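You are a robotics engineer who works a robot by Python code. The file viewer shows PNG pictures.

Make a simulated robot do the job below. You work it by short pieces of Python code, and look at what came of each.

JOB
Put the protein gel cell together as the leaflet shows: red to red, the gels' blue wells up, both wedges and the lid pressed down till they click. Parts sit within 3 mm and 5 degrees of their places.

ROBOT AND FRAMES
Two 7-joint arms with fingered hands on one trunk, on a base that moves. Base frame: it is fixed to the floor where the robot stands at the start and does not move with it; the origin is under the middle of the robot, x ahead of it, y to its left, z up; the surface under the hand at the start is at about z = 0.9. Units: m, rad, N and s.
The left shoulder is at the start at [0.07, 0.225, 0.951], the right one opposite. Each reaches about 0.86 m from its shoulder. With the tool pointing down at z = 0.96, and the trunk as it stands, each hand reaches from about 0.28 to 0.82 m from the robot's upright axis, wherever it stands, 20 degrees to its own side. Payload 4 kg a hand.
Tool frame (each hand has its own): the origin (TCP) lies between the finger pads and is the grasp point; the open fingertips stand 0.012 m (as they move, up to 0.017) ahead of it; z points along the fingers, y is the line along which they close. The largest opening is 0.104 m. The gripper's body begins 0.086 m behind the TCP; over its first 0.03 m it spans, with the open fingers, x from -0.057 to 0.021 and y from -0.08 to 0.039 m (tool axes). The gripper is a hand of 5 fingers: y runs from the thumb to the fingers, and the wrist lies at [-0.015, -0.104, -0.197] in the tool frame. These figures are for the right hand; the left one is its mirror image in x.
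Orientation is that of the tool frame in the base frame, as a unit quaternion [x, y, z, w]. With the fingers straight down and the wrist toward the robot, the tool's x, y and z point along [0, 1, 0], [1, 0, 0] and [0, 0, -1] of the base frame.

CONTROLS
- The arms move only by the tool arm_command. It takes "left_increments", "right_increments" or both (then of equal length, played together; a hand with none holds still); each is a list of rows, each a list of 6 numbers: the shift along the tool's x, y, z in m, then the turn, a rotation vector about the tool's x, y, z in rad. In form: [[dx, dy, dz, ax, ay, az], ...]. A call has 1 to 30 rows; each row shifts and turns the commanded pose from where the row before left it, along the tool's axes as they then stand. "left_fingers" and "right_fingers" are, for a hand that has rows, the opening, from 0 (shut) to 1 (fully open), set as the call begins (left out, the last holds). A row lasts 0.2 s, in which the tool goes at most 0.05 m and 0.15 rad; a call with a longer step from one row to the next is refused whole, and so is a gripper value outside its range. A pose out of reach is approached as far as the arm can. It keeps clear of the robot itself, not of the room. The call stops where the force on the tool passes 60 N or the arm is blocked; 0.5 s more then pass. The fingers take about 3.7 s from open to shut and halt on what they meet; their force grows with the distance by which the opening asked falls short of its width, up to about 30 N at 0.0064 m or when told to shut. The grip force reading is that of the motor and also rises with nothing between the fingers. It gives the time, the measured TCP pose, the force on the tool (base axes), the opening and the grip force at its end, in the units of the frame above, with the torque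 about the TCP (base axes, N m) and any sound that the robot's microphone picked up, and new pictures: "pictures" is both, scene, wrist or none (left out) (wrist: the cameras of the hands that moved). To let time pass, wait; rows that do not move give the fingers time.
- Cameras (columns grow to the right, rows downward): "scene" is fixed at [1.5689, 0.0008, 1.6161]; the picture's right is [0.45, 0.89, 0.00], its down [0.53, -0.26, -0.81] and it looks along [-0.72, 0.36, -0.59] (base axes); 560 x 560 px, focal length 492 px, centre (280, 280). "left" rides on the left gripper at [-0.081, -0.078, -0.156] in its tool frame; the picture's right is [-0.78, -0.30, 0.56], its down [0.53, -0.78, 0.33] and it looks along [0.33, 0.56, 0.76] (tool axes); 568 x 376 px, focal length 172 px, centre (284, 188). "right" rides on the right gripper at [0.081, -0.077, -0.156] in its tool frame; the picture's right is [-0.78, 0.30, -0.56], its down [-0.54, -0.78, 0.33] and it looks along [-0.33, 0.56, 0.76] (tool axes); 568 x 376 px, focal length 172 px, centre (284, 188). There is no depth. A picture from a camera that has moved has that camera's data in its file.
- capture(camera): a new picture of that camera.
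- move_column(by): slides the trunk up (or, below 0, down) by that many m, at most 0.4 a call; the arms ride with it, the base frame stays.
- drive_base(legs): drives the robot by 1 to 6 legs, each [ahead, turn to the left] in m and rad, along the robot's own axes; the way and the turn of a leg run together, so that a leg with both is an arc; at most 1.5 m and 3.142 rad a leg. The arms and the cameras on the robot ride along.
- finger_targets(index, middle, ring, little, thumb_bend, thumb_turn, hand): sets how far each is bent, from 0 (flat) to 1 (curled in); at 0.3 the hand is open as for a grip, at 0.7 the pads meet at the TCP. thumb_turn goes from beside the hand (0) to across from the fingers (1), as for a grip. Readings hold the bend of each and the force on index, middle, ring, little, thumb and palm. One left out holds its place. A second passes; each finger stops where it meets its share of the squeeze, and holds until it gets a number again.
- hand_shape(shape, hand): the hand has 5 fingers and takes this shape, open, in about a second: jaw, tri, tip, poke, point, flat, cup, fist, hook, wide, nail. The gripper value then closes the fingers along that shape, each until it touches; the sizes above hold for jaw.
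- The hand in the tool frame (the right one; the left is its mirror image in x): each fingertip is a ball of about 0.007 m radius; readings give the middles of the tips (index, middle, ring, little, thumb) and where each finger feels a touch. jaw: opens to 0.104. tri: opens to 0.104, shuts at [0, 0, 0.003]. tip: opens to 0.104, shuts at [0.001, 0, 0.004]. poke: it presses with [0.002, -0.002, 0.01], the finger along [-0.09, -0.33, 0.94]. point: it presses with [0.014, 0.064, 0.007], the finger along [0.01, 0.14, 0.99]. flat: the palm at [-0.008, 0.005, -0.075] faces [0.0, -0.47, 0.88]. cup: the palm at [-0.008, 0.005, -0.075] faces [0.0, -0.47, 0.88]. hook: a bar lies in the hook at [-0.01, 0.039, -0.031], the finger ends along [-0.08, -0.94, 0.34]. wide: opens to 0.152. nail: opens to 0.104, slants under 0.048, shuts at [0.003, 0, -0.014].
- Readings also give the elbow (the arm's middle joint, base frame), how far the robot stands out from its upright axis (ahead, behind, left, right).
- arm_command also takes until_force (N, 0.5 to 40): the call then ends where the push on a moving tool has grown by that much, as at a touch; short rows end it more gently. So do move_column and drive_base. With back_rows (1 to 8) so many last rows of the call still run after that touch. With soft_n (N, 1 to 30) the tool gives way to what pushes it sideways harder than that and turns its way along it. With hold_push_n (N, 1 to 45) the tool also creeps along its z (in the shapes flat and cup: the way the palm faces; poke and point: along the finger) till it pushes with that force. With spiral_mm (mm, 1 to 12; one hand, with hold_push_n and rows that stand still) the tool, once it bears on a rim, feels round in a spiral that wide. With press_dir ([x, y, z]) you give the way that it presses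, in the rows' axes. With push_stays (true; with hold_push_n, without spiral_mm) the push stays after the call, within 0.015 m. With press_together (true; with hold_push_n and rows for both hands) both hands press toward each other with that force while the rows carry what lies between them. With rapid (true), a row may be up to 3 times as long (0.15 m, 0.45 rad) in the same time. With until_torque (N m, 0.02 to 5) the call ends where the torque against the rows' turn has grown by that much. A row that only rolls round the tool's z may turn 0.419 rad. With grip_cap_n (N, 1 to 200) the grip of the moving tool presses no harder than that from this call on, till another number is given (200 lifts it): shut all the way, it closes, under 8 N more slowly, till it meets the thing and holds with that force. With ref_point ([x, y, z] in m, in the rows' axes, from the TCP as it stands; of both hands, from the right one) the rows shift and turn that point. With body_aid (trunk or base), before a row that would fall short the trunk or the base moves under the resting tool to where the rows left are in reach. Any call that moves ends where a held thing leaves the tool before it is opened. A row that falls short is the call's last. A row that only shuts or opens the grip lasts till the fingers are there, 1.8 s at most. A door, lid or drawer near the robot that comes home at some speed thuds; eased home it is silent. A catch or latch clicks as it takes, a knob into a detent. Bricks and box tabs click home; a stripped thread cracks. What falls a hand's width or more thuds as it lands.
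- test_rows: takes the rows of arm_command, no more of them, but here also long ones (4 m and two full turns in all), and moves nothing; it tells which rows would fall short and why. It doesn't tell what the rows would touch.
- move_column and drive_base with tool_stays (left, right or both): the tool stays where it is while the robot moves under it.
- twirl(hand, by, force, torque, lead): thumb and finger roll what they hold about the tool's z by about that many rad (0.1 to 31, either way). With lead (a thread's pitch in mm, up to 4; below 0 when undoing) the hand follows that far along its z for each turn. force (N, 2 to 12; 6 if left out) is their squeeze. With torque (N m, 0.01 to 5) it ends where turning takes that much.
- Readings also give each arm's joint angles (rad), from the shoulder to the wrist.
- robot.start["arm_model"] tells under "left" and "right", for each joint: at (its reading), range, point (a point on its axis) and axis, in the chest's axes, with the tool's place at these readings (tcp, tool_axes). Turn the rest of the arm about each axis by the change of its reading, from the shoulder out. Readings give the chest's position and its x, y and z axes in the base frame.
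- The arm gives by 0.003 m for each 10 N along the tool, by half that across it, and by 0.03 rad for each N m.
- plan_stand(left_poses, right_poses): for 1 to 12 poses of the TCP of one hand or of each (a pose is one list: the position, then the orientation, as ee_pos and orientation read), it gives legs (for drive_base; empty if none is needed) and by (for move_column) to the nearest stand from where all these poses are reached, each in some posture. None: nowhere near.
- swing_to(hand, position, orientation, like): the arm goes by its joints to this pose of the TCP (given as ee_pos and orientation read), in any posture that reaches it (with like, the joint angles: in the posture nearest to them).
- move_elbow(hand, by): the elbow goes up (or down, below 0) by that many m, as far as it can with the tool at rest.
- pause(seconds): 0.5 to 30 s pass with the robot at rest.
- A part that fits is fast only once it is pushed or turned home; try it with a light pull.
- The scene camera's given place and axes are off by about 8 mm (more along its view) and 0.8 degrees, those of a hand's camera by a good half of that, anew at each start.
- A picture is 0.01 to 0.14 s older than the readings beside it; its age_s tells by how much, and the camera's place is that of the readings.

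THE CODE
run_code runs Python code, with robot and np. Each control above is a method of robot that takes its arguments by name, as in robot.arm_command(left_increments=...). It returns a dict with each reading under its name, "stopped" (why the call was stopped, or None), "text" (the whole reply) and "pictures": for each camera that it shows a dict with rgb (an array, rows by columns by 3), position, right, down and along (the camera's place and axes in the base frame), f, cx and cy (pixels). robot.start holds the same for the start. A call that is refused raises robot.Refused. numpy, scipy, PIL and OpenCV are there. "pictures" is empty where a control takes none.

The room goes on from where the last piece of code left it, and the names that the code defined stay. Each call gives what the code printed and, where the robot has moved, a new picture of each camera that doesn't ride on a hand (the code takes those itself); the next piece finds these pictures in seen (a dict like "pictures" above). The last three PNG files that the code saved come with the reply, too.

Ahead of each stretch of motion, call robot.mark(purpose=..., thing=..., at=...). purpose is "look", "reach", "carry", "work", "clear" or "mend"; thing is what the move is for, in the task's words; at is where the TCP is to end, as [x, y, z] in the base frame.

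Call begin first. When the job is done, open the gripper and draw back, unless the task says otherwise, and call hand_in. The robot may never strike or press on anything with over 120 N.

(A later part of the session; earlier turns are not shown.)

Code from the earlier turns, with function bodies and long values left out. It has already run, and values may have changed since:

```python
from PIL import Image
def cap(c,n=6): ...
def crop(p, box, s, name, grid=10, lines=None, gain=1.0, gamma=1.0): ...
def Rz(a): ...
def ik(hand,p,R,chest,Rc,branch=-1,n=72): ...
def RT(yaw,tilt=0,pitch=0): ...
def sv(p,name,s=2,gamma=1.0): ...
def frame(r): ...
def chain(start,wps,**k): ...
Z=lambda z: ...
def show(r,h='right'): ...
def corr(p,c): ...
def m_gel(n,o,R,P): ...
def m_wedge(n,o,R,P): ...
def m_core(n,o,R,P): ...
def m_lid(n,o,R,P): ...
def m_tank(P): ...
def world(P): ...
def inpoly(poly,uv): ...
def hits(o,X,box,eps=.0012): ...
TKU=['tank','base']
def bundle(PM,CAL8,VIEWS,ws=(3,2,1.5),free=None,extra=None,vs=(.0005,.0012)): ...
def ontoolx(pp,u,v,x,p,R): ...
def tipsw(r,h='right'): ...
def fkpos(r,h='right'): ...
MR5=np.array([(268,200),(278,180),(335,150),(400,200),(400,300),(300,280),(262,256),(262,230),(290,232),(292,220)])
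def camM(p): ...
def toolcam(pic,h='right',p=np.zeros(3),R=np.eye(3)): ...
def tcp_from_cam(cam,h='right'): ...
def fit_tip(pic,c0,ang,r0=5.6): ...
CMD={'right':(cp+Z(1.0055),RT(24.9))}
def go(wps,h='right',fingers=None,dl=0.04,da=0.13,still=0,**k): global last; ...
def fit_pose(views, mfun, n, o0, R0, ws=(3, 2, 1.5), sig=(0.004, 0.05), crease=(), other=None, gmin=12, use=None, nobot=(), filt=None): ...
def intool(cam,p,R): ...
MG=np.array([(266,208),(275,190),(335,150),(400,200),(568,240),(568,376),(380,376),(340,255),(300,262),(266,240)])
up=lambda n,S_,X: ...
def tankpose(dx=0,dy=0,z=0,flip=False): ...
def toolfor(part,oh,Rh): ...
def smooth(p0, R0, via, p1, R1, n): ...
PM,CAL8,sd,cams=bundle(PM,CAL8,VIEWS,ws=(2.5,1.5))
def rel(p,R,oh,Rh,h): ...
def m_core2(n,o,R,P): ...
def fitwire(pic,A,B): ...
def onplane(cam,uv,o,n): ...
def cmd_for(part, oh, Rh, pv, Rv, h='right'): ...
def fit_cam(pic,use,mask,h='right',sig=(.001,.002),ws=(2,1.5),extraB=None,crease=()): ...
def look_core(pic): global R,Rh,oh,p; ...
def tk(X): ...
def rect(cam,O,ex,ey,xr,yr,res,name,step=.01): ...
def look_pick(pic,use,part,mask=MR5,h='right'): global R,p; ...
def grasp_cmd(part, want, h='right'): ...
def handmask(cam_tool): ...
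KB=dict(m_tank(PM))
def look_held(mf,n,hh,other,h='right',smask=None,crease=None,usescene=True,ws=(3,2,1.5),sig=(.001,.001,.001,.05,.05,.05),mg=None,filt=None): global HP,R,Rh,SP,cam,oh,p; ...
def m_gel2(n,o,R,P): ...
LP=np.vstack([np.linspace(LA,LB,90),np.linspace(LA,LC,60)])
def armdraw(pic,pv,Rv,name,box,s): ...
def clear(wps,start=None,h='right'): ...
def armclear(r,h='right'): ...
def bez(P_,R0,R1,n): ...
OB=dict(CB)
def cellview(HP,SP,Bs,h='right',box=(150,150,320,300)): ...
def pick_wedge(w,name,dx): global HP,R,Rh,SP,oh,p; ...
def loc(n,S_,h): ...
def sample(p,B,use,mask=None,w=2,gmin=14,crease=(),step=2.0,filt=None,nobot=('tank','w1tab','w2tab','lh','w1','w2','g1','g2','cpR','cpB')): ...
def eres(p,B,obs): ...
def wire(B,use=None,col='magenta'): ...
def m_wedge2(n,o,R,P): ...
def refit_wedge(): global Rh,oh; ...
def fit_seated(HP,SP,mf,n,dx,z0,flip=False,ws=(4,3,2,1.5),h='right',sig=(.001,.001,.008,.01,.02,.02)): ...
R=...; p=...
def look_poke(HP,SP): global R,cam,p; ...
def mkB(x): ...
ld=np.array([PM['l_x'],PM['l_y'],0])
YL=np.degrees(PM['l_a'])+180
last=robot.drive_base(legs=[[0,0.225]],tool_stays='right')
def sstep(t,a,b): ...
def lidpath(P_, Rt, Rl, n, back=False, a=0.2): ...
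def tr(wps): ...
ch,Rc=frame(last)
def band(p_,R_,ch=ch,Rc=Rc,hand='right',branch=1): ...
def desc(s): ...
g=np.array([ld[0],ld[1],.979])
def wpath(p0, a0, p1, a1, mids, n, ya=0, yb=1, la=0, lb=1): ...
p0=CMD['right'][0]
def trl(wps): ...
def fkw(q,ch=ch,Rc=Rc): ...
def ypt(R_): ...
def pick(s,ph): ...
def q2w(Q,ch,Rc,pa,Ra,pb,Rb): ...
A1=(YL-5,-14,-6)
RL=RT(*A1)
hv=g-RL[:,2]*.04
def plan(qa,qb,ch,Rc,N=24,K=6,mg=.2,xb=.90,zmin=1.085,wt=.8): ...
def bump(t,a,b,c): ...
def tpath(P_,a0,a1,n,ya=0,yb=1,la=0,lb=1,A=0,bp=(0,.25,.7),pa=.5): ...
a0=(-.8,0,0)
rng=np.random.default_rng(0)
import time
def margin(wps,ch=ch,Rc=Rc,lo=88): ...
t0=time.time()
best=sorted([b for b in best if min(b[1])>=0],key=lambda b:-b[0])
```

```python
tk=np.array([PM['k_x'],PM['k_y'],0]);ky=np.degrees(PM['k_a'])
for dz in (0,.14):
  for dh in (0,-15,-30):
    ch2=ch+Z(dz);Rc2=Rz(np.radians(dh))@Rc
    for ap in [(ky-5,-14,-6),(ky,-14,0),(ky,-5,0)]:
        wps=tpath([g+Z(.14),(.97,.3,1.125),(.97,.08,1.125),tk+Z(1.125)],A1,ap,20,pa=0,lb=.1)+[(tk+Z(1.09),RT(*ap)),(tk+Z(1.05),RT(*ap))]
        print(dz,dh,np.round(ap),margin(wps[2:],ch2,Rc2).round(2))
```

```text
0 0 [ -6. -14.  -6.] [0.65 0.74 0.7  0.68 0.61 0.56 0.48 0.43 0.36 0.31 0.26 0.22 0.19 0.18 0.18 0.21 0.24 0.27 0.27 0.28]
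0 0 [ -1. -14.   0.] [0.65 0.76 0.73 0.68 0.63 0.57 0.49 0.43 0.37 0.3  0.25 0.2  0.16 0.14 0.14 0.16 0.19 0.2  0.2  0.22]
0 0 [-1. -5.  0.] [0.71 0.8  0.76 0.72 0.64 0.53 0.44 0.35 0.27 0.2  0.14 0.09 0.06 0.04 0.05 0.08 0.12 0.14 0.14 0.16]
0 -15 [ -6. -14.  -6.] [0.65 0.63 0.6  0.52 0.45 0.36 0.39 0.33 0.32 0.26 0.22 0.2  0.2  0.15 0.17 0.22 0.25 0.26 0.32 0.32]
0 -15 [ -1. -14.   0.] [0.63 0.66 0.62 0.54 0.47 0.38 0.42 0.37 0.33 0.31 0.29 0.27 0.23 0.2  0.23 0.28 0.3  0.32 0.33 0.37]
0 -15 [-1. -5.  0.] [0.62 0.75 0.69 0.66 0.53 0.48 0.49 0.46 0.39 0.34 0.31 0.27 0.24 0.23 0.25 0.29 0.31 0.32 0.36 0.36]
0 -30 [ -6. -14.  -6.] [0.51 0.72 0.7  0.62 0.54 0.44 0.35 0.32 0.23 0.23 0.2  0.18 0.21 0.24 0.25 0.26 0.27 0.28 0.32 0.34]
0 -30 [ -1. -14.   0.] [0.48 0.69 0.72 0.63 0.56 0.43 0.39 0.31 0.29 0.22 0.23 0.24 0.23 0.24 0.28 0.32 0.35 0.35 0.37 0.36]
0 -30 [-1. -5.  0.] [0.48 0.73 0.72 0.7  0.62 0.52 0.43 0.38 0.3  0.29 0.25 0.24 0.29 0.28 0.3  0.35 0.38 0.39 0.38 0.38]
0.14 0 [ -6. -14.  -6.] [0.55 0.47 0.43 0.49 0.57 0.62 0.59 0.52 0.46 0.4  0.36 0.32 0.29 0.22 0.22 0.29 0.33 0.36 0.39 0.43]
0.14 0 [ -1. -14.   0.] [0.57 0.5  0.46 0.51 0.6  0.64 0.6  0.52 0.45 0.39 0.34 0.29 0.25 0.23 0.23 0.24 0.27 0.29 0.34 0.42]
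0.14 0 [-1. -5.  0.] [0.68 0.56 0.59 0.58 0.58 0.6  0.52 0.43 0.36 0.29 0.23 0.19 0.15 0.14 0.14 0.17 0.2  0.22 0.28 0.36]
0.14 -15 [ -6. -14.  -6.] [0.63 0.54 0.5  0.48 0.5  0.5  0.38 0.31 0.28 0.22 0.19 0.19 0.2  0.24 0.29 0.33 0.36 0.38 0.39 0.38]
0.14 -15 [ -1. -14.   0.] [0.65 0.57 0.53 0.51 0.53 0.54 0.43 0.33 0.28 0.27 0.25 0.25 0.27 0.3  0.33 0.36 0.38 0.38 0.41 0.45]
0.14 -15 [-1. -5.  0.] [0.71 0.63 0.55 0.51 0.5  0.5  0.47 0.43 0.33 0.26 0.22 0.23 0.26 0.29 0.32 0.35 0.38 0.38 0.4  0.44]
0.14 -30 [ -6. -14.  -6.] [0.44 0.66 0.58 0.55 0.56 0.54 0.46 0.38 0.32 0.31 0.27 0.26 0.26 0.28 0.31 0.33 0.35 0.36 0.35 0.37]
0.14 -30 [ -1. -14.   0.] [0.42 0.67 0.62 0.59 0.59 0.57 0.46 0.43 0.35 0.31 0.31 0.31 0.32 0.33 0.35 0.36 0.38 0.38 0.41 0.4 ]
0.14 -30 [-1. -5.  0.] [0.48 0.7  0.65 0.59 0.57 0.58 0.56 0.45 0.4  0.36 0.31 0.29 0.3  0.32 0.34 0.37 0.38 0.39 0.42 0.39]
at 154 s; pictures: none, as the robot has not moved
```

```python
wps=tpath([p0,(.899,.118,1.093),(1.005,.3,1.085),hv],a0,A1,26,ya=.1,lb=.15,A=25,bp=(0,.27,.85))
t=trl(wps+[(g,RL)]);print(t,clear(wps),len(chain(CMD['right'],wps)))
if t.startswith('every'):
    robot.mark(purpose='reach',thing='lid',at=[float(v) for v in g])
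    go(wps,fingers=.42)
    armclear(last)
    HP=cap('right');sv(HP,'h.png')
```

```text
every row is in reach 0.054 26
t 159.9 p [0.8554 0.5494 1.0167] yaw 111.2 z [ 0.1928  0.1819 -0.9642] F [0.7, -0.9, -0.4] M [0.01, 0.02, -0.02] w 0.0423 gf 0.1 ff [0.1, 0.0, 0.0, 0.0, 0.1, 0.1] 
  q [1.393, 1.257, -1.693, 0.895, -2.007, 0.679, -2.648] elb [1.0179, 0.1598, 1.2786] stop None
  * right joints allow a turn about the tool's z of [1.222, -0.175]
forearm axis to leaflet 0.179 upper arm 0.253
at 160 s; pictures: scene, h.png
```

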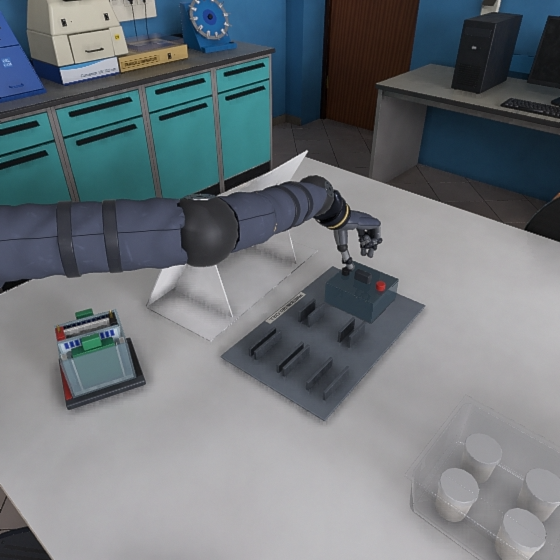

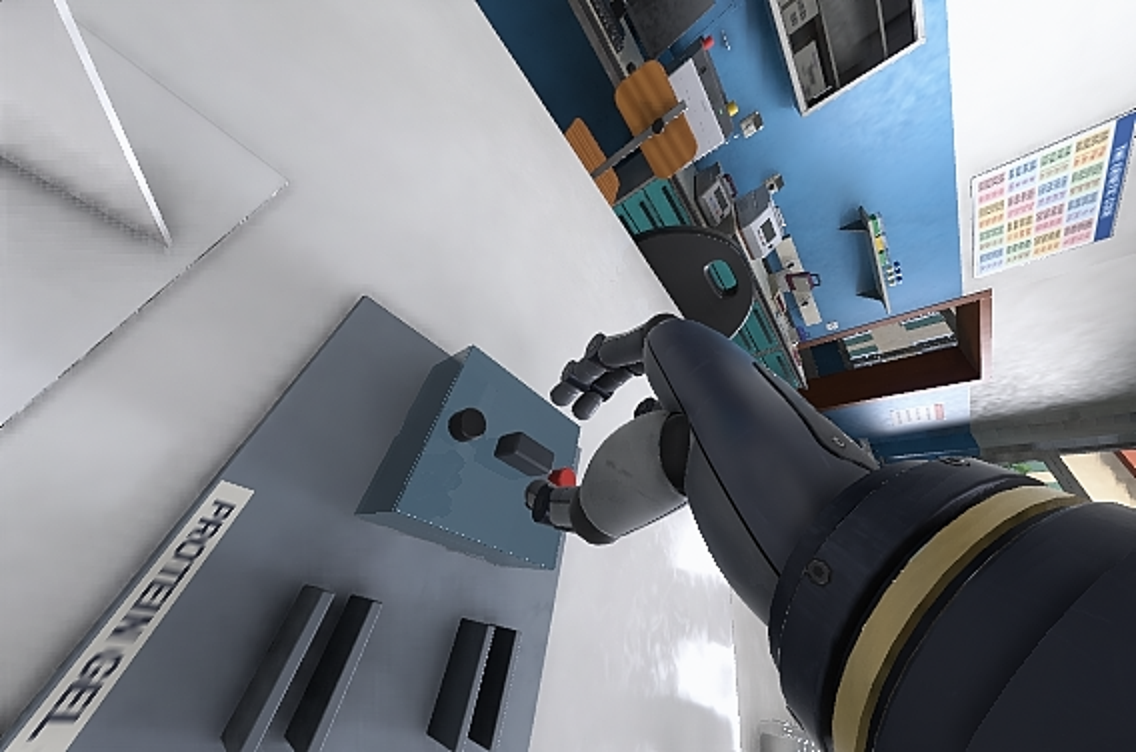

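```python
print({k:round(v,4) for k,v in PM.items() if k[:2] in('l_','h_','k_')})
print(MG,MR5,TKU,list(KB),list(OB))
ML=[[(272,178),(330,150),(440,225),(568,240),(568,376),(385,376),(340,260),(300,278),(260,262),(260,237),(290,236),(292,214),(272,205)]]
ht=np.array([ld[0],ld[1],.9839])
look_pick(HP,['table','mat','l','lh'],ht,mask=ML)
SP=cap('scene');crop(corr(SP,CAL8[0]),(310,220,410,330),9,'b.png',lines=wire(world(PM),['l','lh']),grid=0)
```

```text
{'k_x': np.float64(0.8211), 'k_y': np.float64(-0.0051), 'k_a': np.float64(-0.0162), 'k_t': np.float64(0.0515), 'k_w': np.float64(0.0556), 'k_h': np.float64(0.0997), 'l_t': np.float64(0.0558), 'l_w': np.float64(0.0597), 'l_h': np.float64(0.0746), 'h_h': np.float64(0.0208), 'h_t': np.float64(0.0073), 'h_w': np.float64(0.0165), 'l_x': np.float64(0.8613), 'l_y': np.float64(0.557), 'l_a': np.float64(-1.1361)}
[[266 208]
 [275 190]
 [335 150]
 [400 200]
 [568 240]
 [568 376]
 [380 376]
 [340 255]
 [300 262]
 [266 240]] [[268 200]
 [278 180]
 [335 150]
 [400 200]
 [400 300]
 [300 280]
 [262 256]
 [262 230]
 [290 232]
 [292 220]] ['tank', 'base'] ['tank', 'base'] ['cR', 'cB', 'cpR', 'cpB', 'cbar', 'gA', 'gB', 'wA', 'wAtab', 'wB', 'wBtab']
cam fit [-0.0011  0.0003 -0.0027  0.0013  0.0017 -0.0001] 149 0.13
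tcp vis [0.8512 0.5478 1.0178] cmd [0.8537 0.5498 1.0176] part in tool [-0.004   0.0015  0.0363]
at 160 s; pictures: a.png, b.png
```

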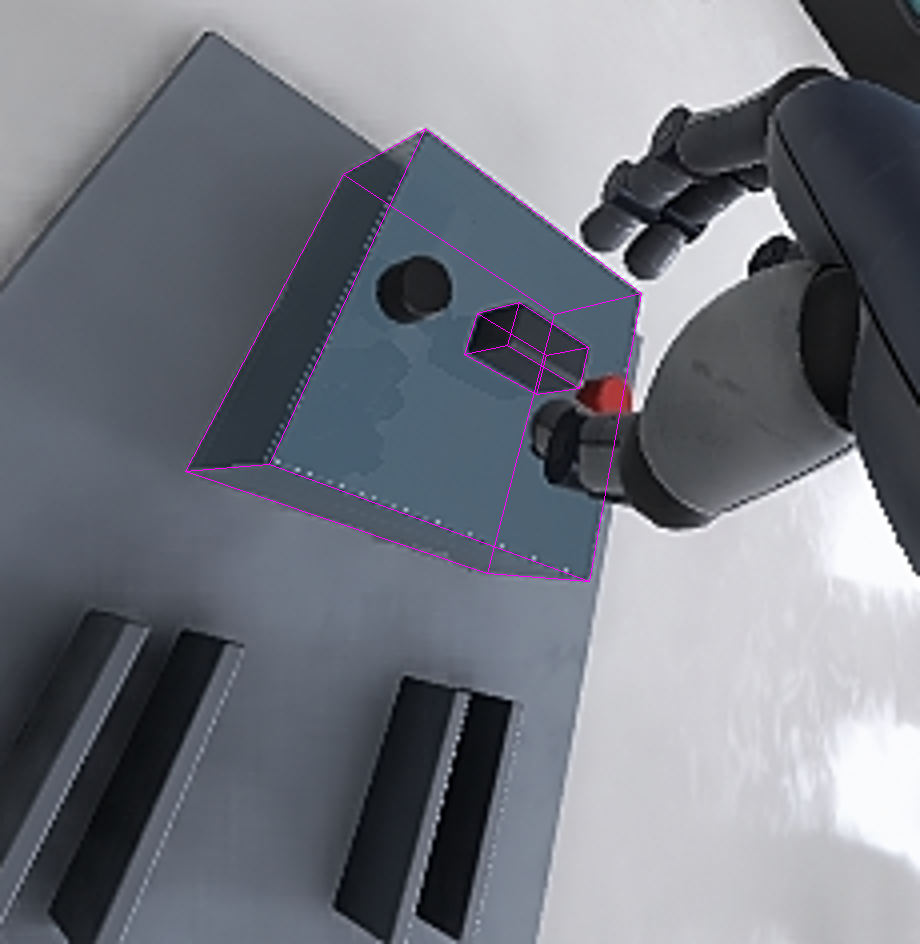

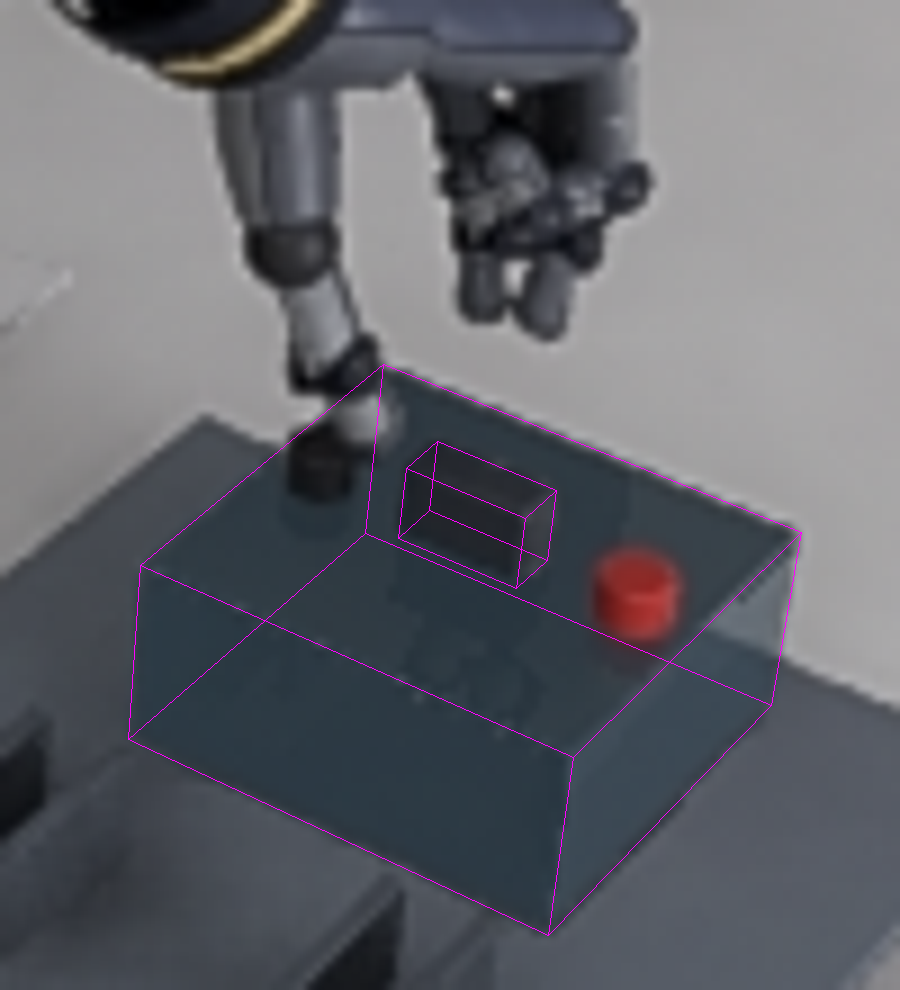

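```python
for A2 in [(YL-2,-15,-4),(YL-3,-14,-4),(YL-3,-14,-5),A1]:
    RG=RT(*A2);gp=np.array([ld[0],ld[1],.9839-.009])-RG@np.array([0,-.001,.0035])+.6*(CMD['right'][0]-p)
    s=[x for x in band(gp,RG) if x['q'][6]<0]
    t=tr([(gp,RG,dict(n=4))]);print(np.round(A2),gp.round(4),desc(s),t[:150])
    if t.startswith('every') and max(x['m'] for x in s)>.17: break
go(bez([CMD['right'][0],gp+Z(.02),gp],CMD['right'][1],RG,5))
print(tipsw(last))
HP=cap('right');look_pick(HP,['table','mat','l'],np.array([ld[0],ld[1],.9839-.009]),mask=ML)
SP=cap('scene');crop(corr(SP,CAL8[0]),(310,220,410,330),9,'b.png',lines=wire(world(PM),['l','lh']),grid=0)
```

```text
[113. -15.  -4.] [0.8616 0.5586 0.9782] D 0.615 ph [75, 90, 105, 120, 135] best ph 125 m 0.17 q [ 1.51  1.13 -2.17  0.7  -1.57  0.48 -2.83] every row is in reach
t 161.5 p [0.8611 0.5584 0.9769] yaw 113.85 z [ 0.2082  0.1684 -0.9635] F [0.1, 0.0, 1.4] M [-0.07, 0.0, 0.0] w 0.0424 gf 0.0 ff [0.0, 0.1, 0.0, 0.0, 2.0, 0.0] 
  q [1.283, 1.166, -1.676, 0.702, -1.824, 0.578, -2.85] elb [0.9936, 0.1651, 1.2548] stop None
  * right_touch [None, None, None, None, [0.004, -0.0336, 0.0121]]
  * right joints allow a turn about the tool's z of [1.047, 0.0]
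[[0.8431 0.5808 0.9734]
 [0.858  0.589  0.9771]
 [0.8747 0.5527 1.0362]
 [0.8846 0.5552 1.0447]
 [0.8739 0.5321 0.9718]]
cam fit [-0.0001 -0.0006 -0.0028  0.0027  0.0026  0.0021] 117 0.15
tcp vis [0.8579 0.5571 0.9778] cmd [0.8616 0.5586 0.9782] part in tool [-0.0023 -0.0016  0.0035]
at 161 s; pictures: scene, a.png, b.png
```

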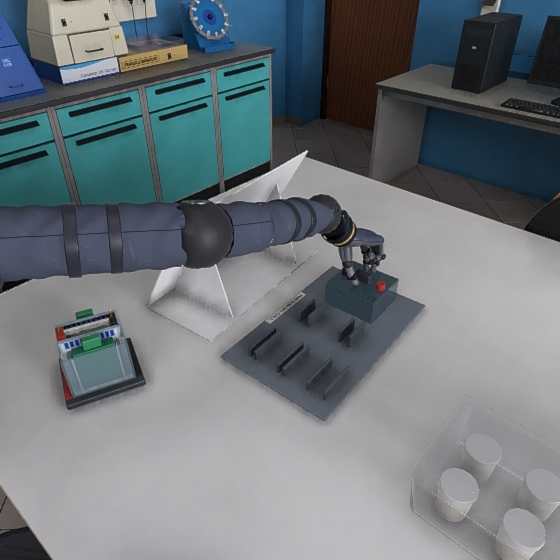

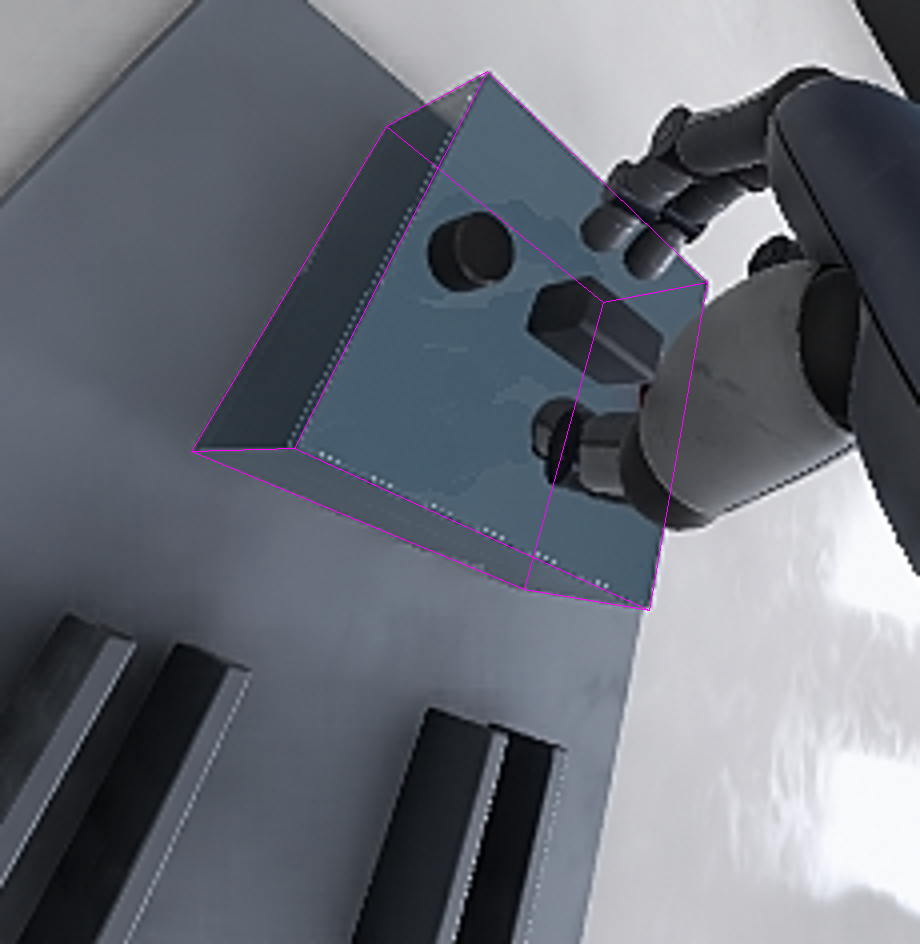

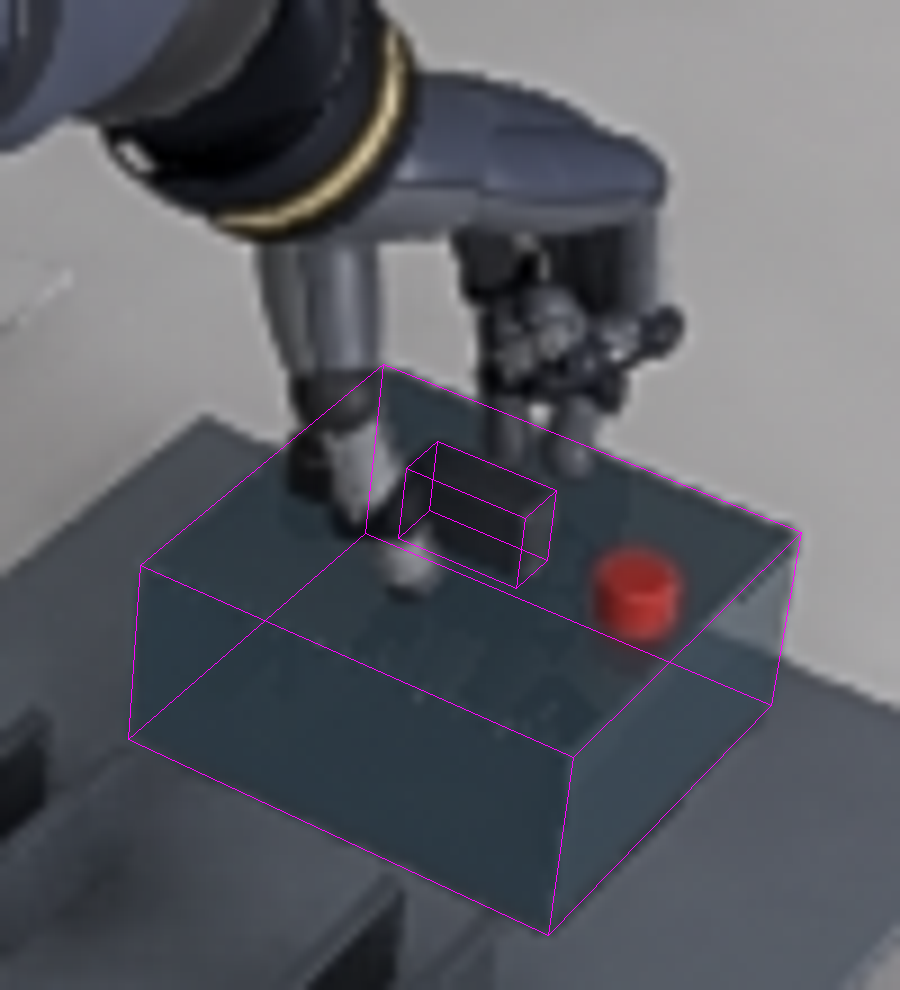

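```python
c0=CMD['right'];u=np.array([np.cos(np.radians(YL-90)),np.sin(np.radians(YL-90)),0])
go([(c0[0]+Z(.0016)+u*.001,c0[1],dict(n=1))],fingers=0,grip_cap_n=20,still=1)
if last['right_gripper_force']<10: go([],fingers=0,still=1,grip_cap_n=20)
print(tipsw(last))
HP=cap('right');SP=cap('scene')
crop(HP,(130,140,360,376),4,'a.png',grid=0)
crop(corr(SP,CAL8[0]),(310,220,410,330),9,'b.png',lines=wire(world(PM),['l','lh']),grid=0)
```

```text
t 162.3 p [0.8636 0.5589 0.9773] yaw 113.85 z [ 0.2082  0.1684 -0.9635] F [0.0, -0.2, 0.0] M [0.0, -0.03, 0.01] w 0.0241 gf 0.1 ff [0.0, 0.0, 0.0, 0.0, 0.0, 0.1] 
  q [1.286, 1.169, -1.676, 0.705, -1.826, 0.578, -2.854] elb [0.9978, 0.1668, 1.2568] stop None
  * right joints allow a turn about the tool's z of [1.047, 0.0]
t 163.1 p [0.8638 0.5591 0.977 ] yaw 113.85 z [ 0.2082  0.1684 -0.9635] F [-0.3, 0.0, -0.8] M [-0.03, -0.02, 0.01] w 0.0122 gf 20.2 ff [4.8, 6.3, 0.1, 0.1, 11.2, 0.1] 
  q [1.286, 1.169, -1.676, 0.703, -1.826, 0.578, -2.852] elb [0.9978, 0.1668, 1.2568] stop None
  * left_mean force [0.03, 0.33, -0.13]
  * right_mean force [-0.08, -0.14, 0.26]
  * right_touch [[0.0097, 0.0043, 0.003], [-0.0093, 0.0059, 0.0031], None, None, [0.0, -0.0102, 0.0031]]
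  * right joints allow a turn about the tool's z of [1.047, 0.0]
[[0.8524 0.5657 0.9716]
 [0.8688 0.5733 0.9763]
 [0.8771 0.5523 1.0377]
 [0.886  0.5552 1.0456]
 [0.871  0.5454 0.9725]]
at 163 s; pictures: scene, a.png, b.png
```

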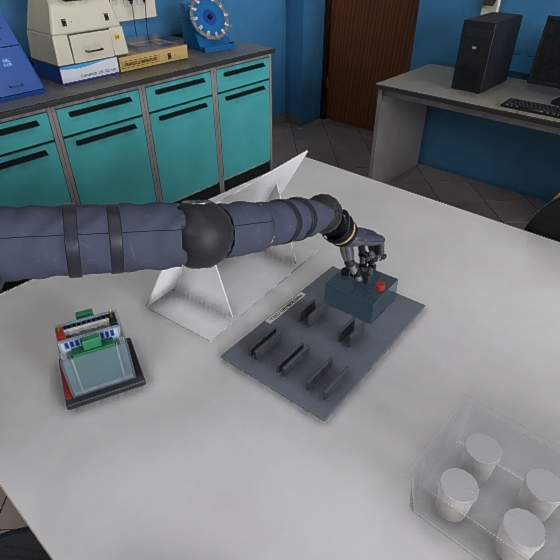

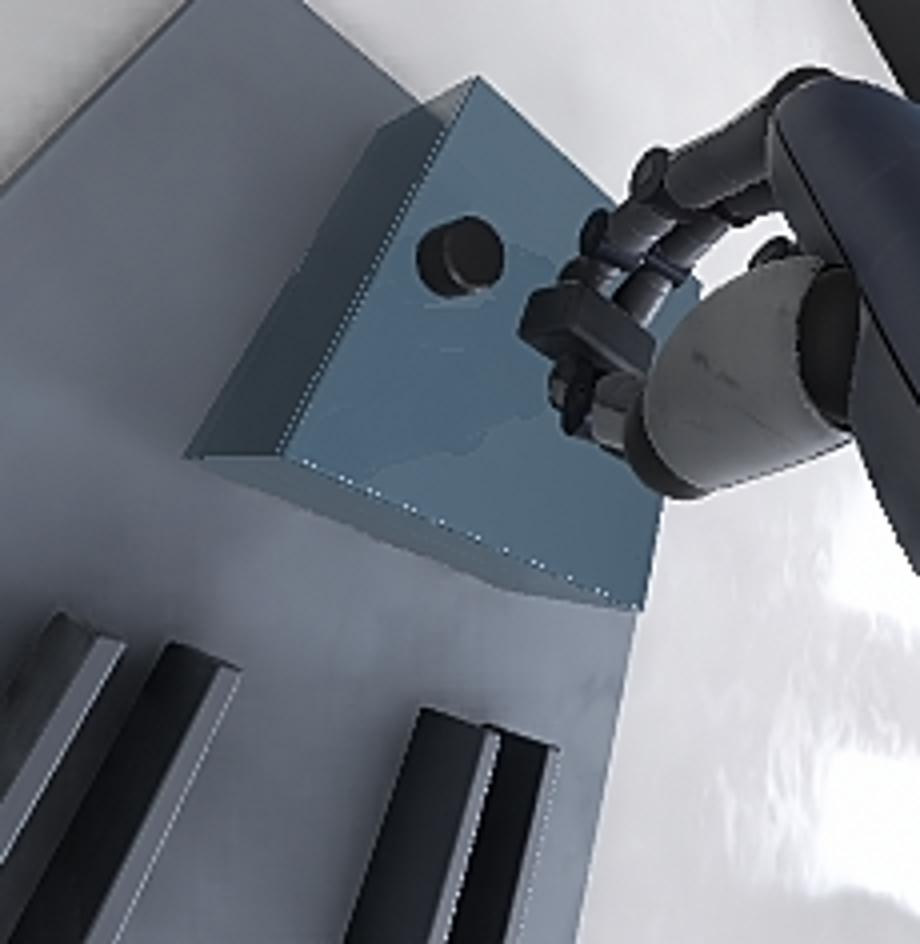

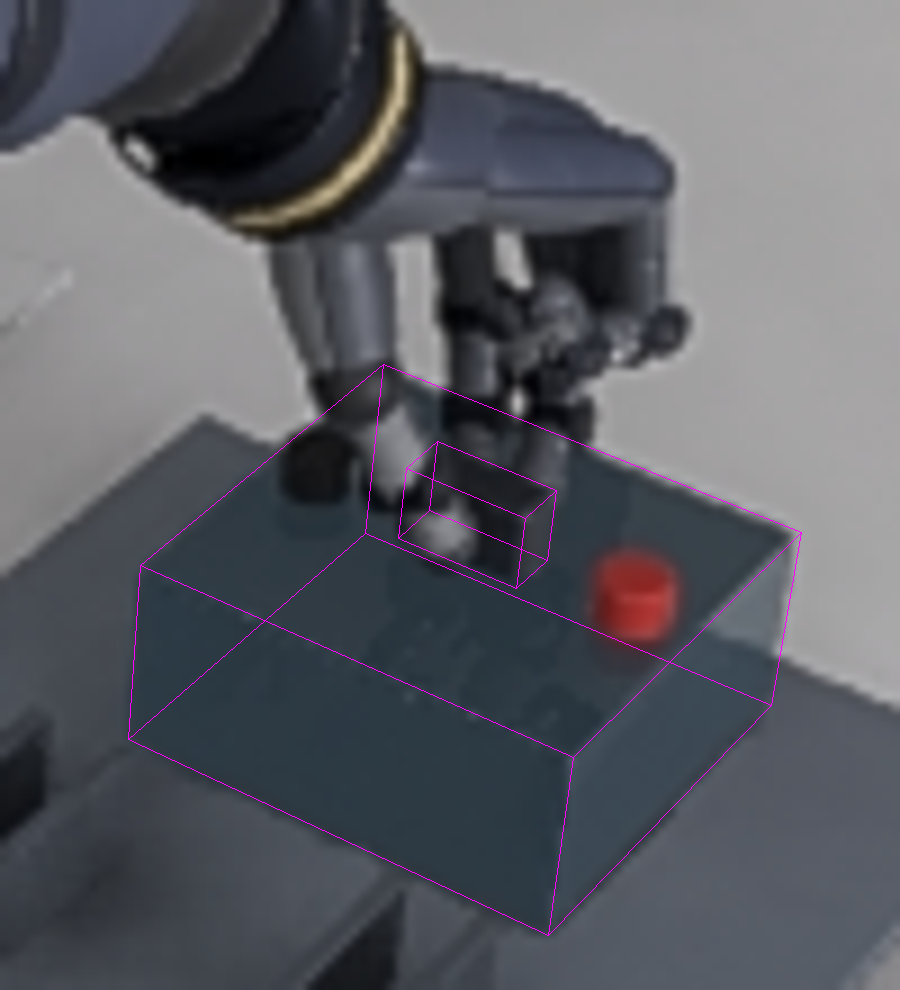

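```python
oh=R.T@(np.array([ld[0],ld[1],.9839])-p)+[.001,-.001,.001];Rh=R.T@Rz(PM['l_a'])
MLG=np.array([[266,208],[275,190],[287,175],[335,150],[400,200],[568,240],[568,376],[380,376],[340,255],[298,268],[285,258],[270,250],[264,236]])
oh,Rh,_=fit_pose([(toolcam(HP),MLG)],m_lid,'l',oh,Rh,crease=('l','lh'),sig=(.002,.05))
robot.mark(purpose='carry',thing='lid',at=[float(tk[0]),float(tk[1]),1.06])
last=robot.move_column(by=.13);show(last);CMD['right']=(CMD['right'][0]+Z(.13),CMD['right'][1])
HP=cap('right');tc=toolcam(HP)
oh,Rh,Bx=fit_pose([(tc,MLG)],m_lid,'l',oh,Rh,crease=('l','lh'),sig=(.002,.05))
crop(tc,(130,140,360,376),4,'a.png',lines=wire(Bx),grid=0)
pt_,Rt_=toolfor(tankpose(0,0,1.13,flip=True),oh,Rh);print(pt_,ypt(Rt_),ypt(CMD['right'][1]),CMD['right'][0],frame(last)[0])
```

```text
fit l o [-0.0033 -0.0024 -0.0046] rot deg [ 0.47  0.38 -0.33] sd [0.1 0.1 0.2] [0.15 0.15 0.08] [(161, np.float64(0.17))]
t 165.2 p [0.8627 0.5597 1.1075] yaw 113.85 z [ 0.2082  0.1684 -0.9635] F [0.8, -0.2, -0.4] M [-0.02, 0.0, -0.02] w 0.0088 gf 19.5 ff [8.4, 10.3, 0.0, 0.0, 18.6, 0.0] 
  q [1.306, 1.171, -1.712, 0.707, -1.812, 0.572, -2.848] elb [0.9952, 0.165, 1.3898] stop None
  * right_touch [[0.0074, 0.0056, 0.0037], [-0.0076, 0.0065, 0.0034], None, None, [0.0001, -0.0107, 0.0035]]
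fit l o [-0.0036 -0.0016 -0.0042] rot deg [-1.15  1.39  1.9 ] sd [0.1 0.1 0.2] [0.16 0.15 0.07] [(157, np.float64(0.15))]
[ 0.8229 -0.0029  1.125 ] [ -1.7446 -16.7955  -3.179 ] [112.9073 -15.      -4.    ] [0.8625 0.559  1.1098] [ 0.8751 -0.3836  1.4304]
at 165 s; pictures: scene, a.png
```

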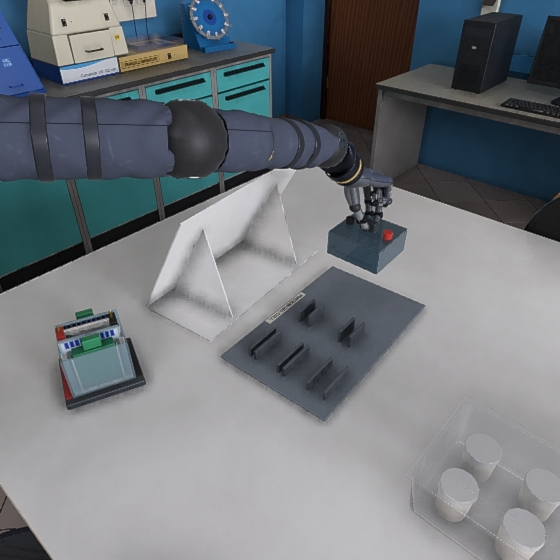

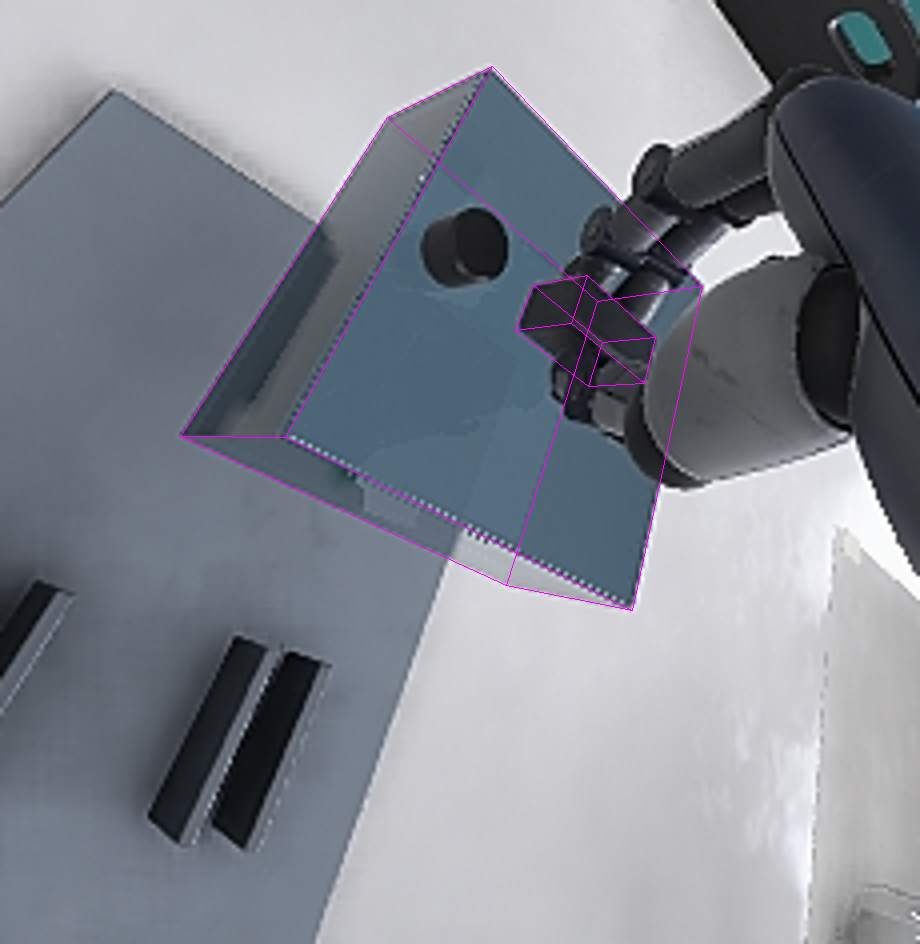

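```python
def lidclear(wps):
    m=9;zl=9
    for w in wps:
        o=w[0]+w[1]@oh;Rl=w[1]@Rh;L=(LP-o)@Rl+[0,0,.0477]
        m=min(m,np.linalg.norm(np.maximum(0,abs(L)-[.056,.06,.027]),axis=1).min())
        if np.linalg.norm(o[:2]-tk[:2])<.15 and np.linalg.norm(o[:2]-tk[:2])>.008: zl=min(zl,min((o+Rl@[a*.056,b*.06,-.0746])[2] for a in(-1,1) for b in(-1,1)))
    return round(m,3),round(zl,3)
ch,Rc=frame(last)
pt_,Rt_=toolfor(tankpose(0,0,1.126,flip=True),oh,Rh);ap=tuple(ypt(Rt_));ac=tuple(ypt(CMD['right'][1]))
cands=[]
for P_ in [[(.97,.3,1.13),(1.0,.12,1.14),(.85,0,1.15)],[(.96,.33,1.13),(.99,.12,1.14),(.84,.0,1.15)],[(1.0,.3,1.13),(.97,.12,1.14),(.83,.01,1.15)]]:
  for yb in (1,.85,.7):
    for A in (0,8):
        wps=tpath([CMD['right'][0]]+P_+[pt_],ac,ap,22,yb=yb,lb=.3,pa=0,A=A,bp=(.3,.7,1))
        t=trl(wps+[(pt_-Z(.04),Rt_),(pt_-Z(.075),Rt_)]);cands.append(wps)
        print(len(cands)-1,yb,A,clear(wps),lidclear(wps),len(chain(CMD['right'],wps)),margin(wps[3:],ch,Rc,60).min().round(2),t[:170])
```

```text
0 1 0 0.08 (np.float64(0.078), np.float64(1.063)) 22 0.23 every row is in reach
1 1 8 0.082 (np.float64(0.074), np.float64(1.061)) 22 0.21 every row is in reach
2 0.85 0 0.082 (np.float64(0.079), np.float64(1.063)) 22 0.28 every row is in reach
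3 0.85 8 0.083 (np.float64(0.076), np.float64(1.061)) 22 0.25 every row is in reach
4 0.7 0 0.085 (np.float64(0.084), np.float64(1.063)) 28 0.28 every row is in reach
5 0.7 8 0.085 (np.float64(0.082), np.float64(1.061)) 28 0.25 every row is in reach
6 1 0 0.08 (np.float64(0.068), np.float64(1.063)) 22 0.25 every row is in reach
7 1 8 0.082 (np.float64(0.064), np.float64(1.062)) 22 0.23 every row is in reach
8 0.85 0 0.076 (np.float64(0.07), np.float64(1.063)) 22 0.29 every row is in reach
9 0.85 8 0.083 (np.float64(0.067), np.float64(1.062)) 22 0.27 every row is in reach
10 0.7 0 0.077 (np.float64(0.076), np.float64(1.063)) 28 0.29 every row is in reach
11 0.7 8 0.083 (np.float64(0.073), np.float64(1.062)) 28 0.27 every row is in reach
12 1 0 0.082 (np.float64(0.068), np.float64(1.064)) 22 0.24 every row is in reach
13 1 8 0.086 (np.float64(0.064), np.float64(1.062)) 22 0.26 every row is in reach
14 0.85 0 0.077 (np.float64(0.068), np.float64(1.064)) 22 0.28 every row is in reach
15 0.85 8 0.085 (np.float64(0.065), np.float64(1.062)) 22 0.3 every row is in reach
16 0.7 0 0.077 (np.float64(0.071), np.float64(1.064)) 28 0.28 every row is in reach
17 0.7 8 0.084 (np.float64(0.069), np.float64(1.062)) 28 0.3 every row is in reach
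at 165 s; pictures: scene
```

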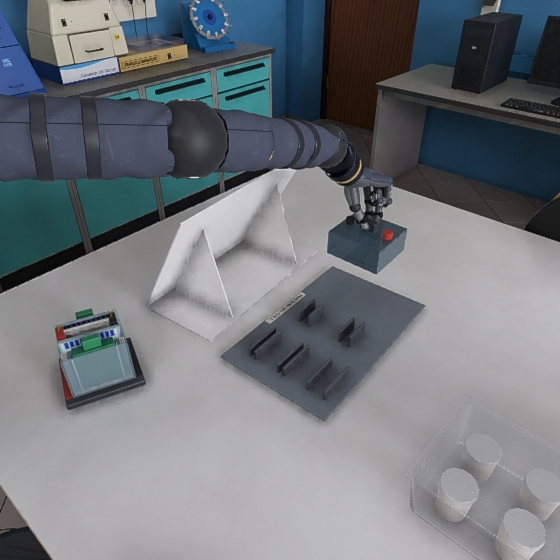

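```python
S_before=cap('scene');crop(corr(S_before,CAL8[0]),(45,295,160,415),8,'c.png',grid=0)
go(cands[2])
HP=cap('right');SP=cap('scene');tc=toolcam(HP)
p,R=tcp_from_cam(corr(HP,CAL8[1]))
oh,Rh,Bx=fit_pose([(tc,MLG)],m_lid,'l',oh,Rh,crease=('l','lh'),sig=(.002,.05));rel(p,R,oh,Rh,.0746)
Bw=dict(m_lid('l',p+R@oh,R@Rh,PM))
crop(corr(HP,CAL8[1]),(130,140,360,376),4,'a.png',lines=wire(Bw)+wire(KB,col='cyan'),grid=0)
sc=corr(SP,CAL8[0]);a=crop(sc,(15,225,165,420),5,'b.png',lines=wire(Bw)+wire(KB,col='cyan'),grid=0);b=crop(sc,(15,225,165,420),5,'b.png',grid=0);Image.fromarray(np.hstack([a,b])).save('b.png')
```

```text
t 170.1 p [ 0.8242 -0.0009  1.1198] yaw -0.87 z [ 0.0442 -0.2941 -0.9547] F [0.2, -0.5, -1.1] M [0.01, 0.02, -0.01] w 0.0079 gf 19.7 ff [7.5, 11.4, 0.1, 0.0, 18.9, 0.1] 
  q [1.382, 1.126, -1.799, 2.173, -1.311, 1.799, 0.407] elb [0.9765, 0.1672, 1.3961] stop None
  * right_touch [[0.0075, 0.0061, 0.0041], [-0.0076, 0.0052, 0.0042], None, None, [0.0, -0.0101, 0.0025]]
  * right joints allow a turn about the tool's z of [3.142, -0.873]
fit l o [-0.0031 -0.0021 -0.0042] rot deg [-1.56 -1.33 -2.84] sd [0.1 0.1 0.2] [0.15 0.15 0.08] [(158, np.float64(0.13))]
in tank frame: top [-0.0024  0.0026  1.1241] bottom [-0.0016  0.0005  1.0495] yaw 3.07
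at 170 s; pictures: scene, c.png, a.png, b.png
```

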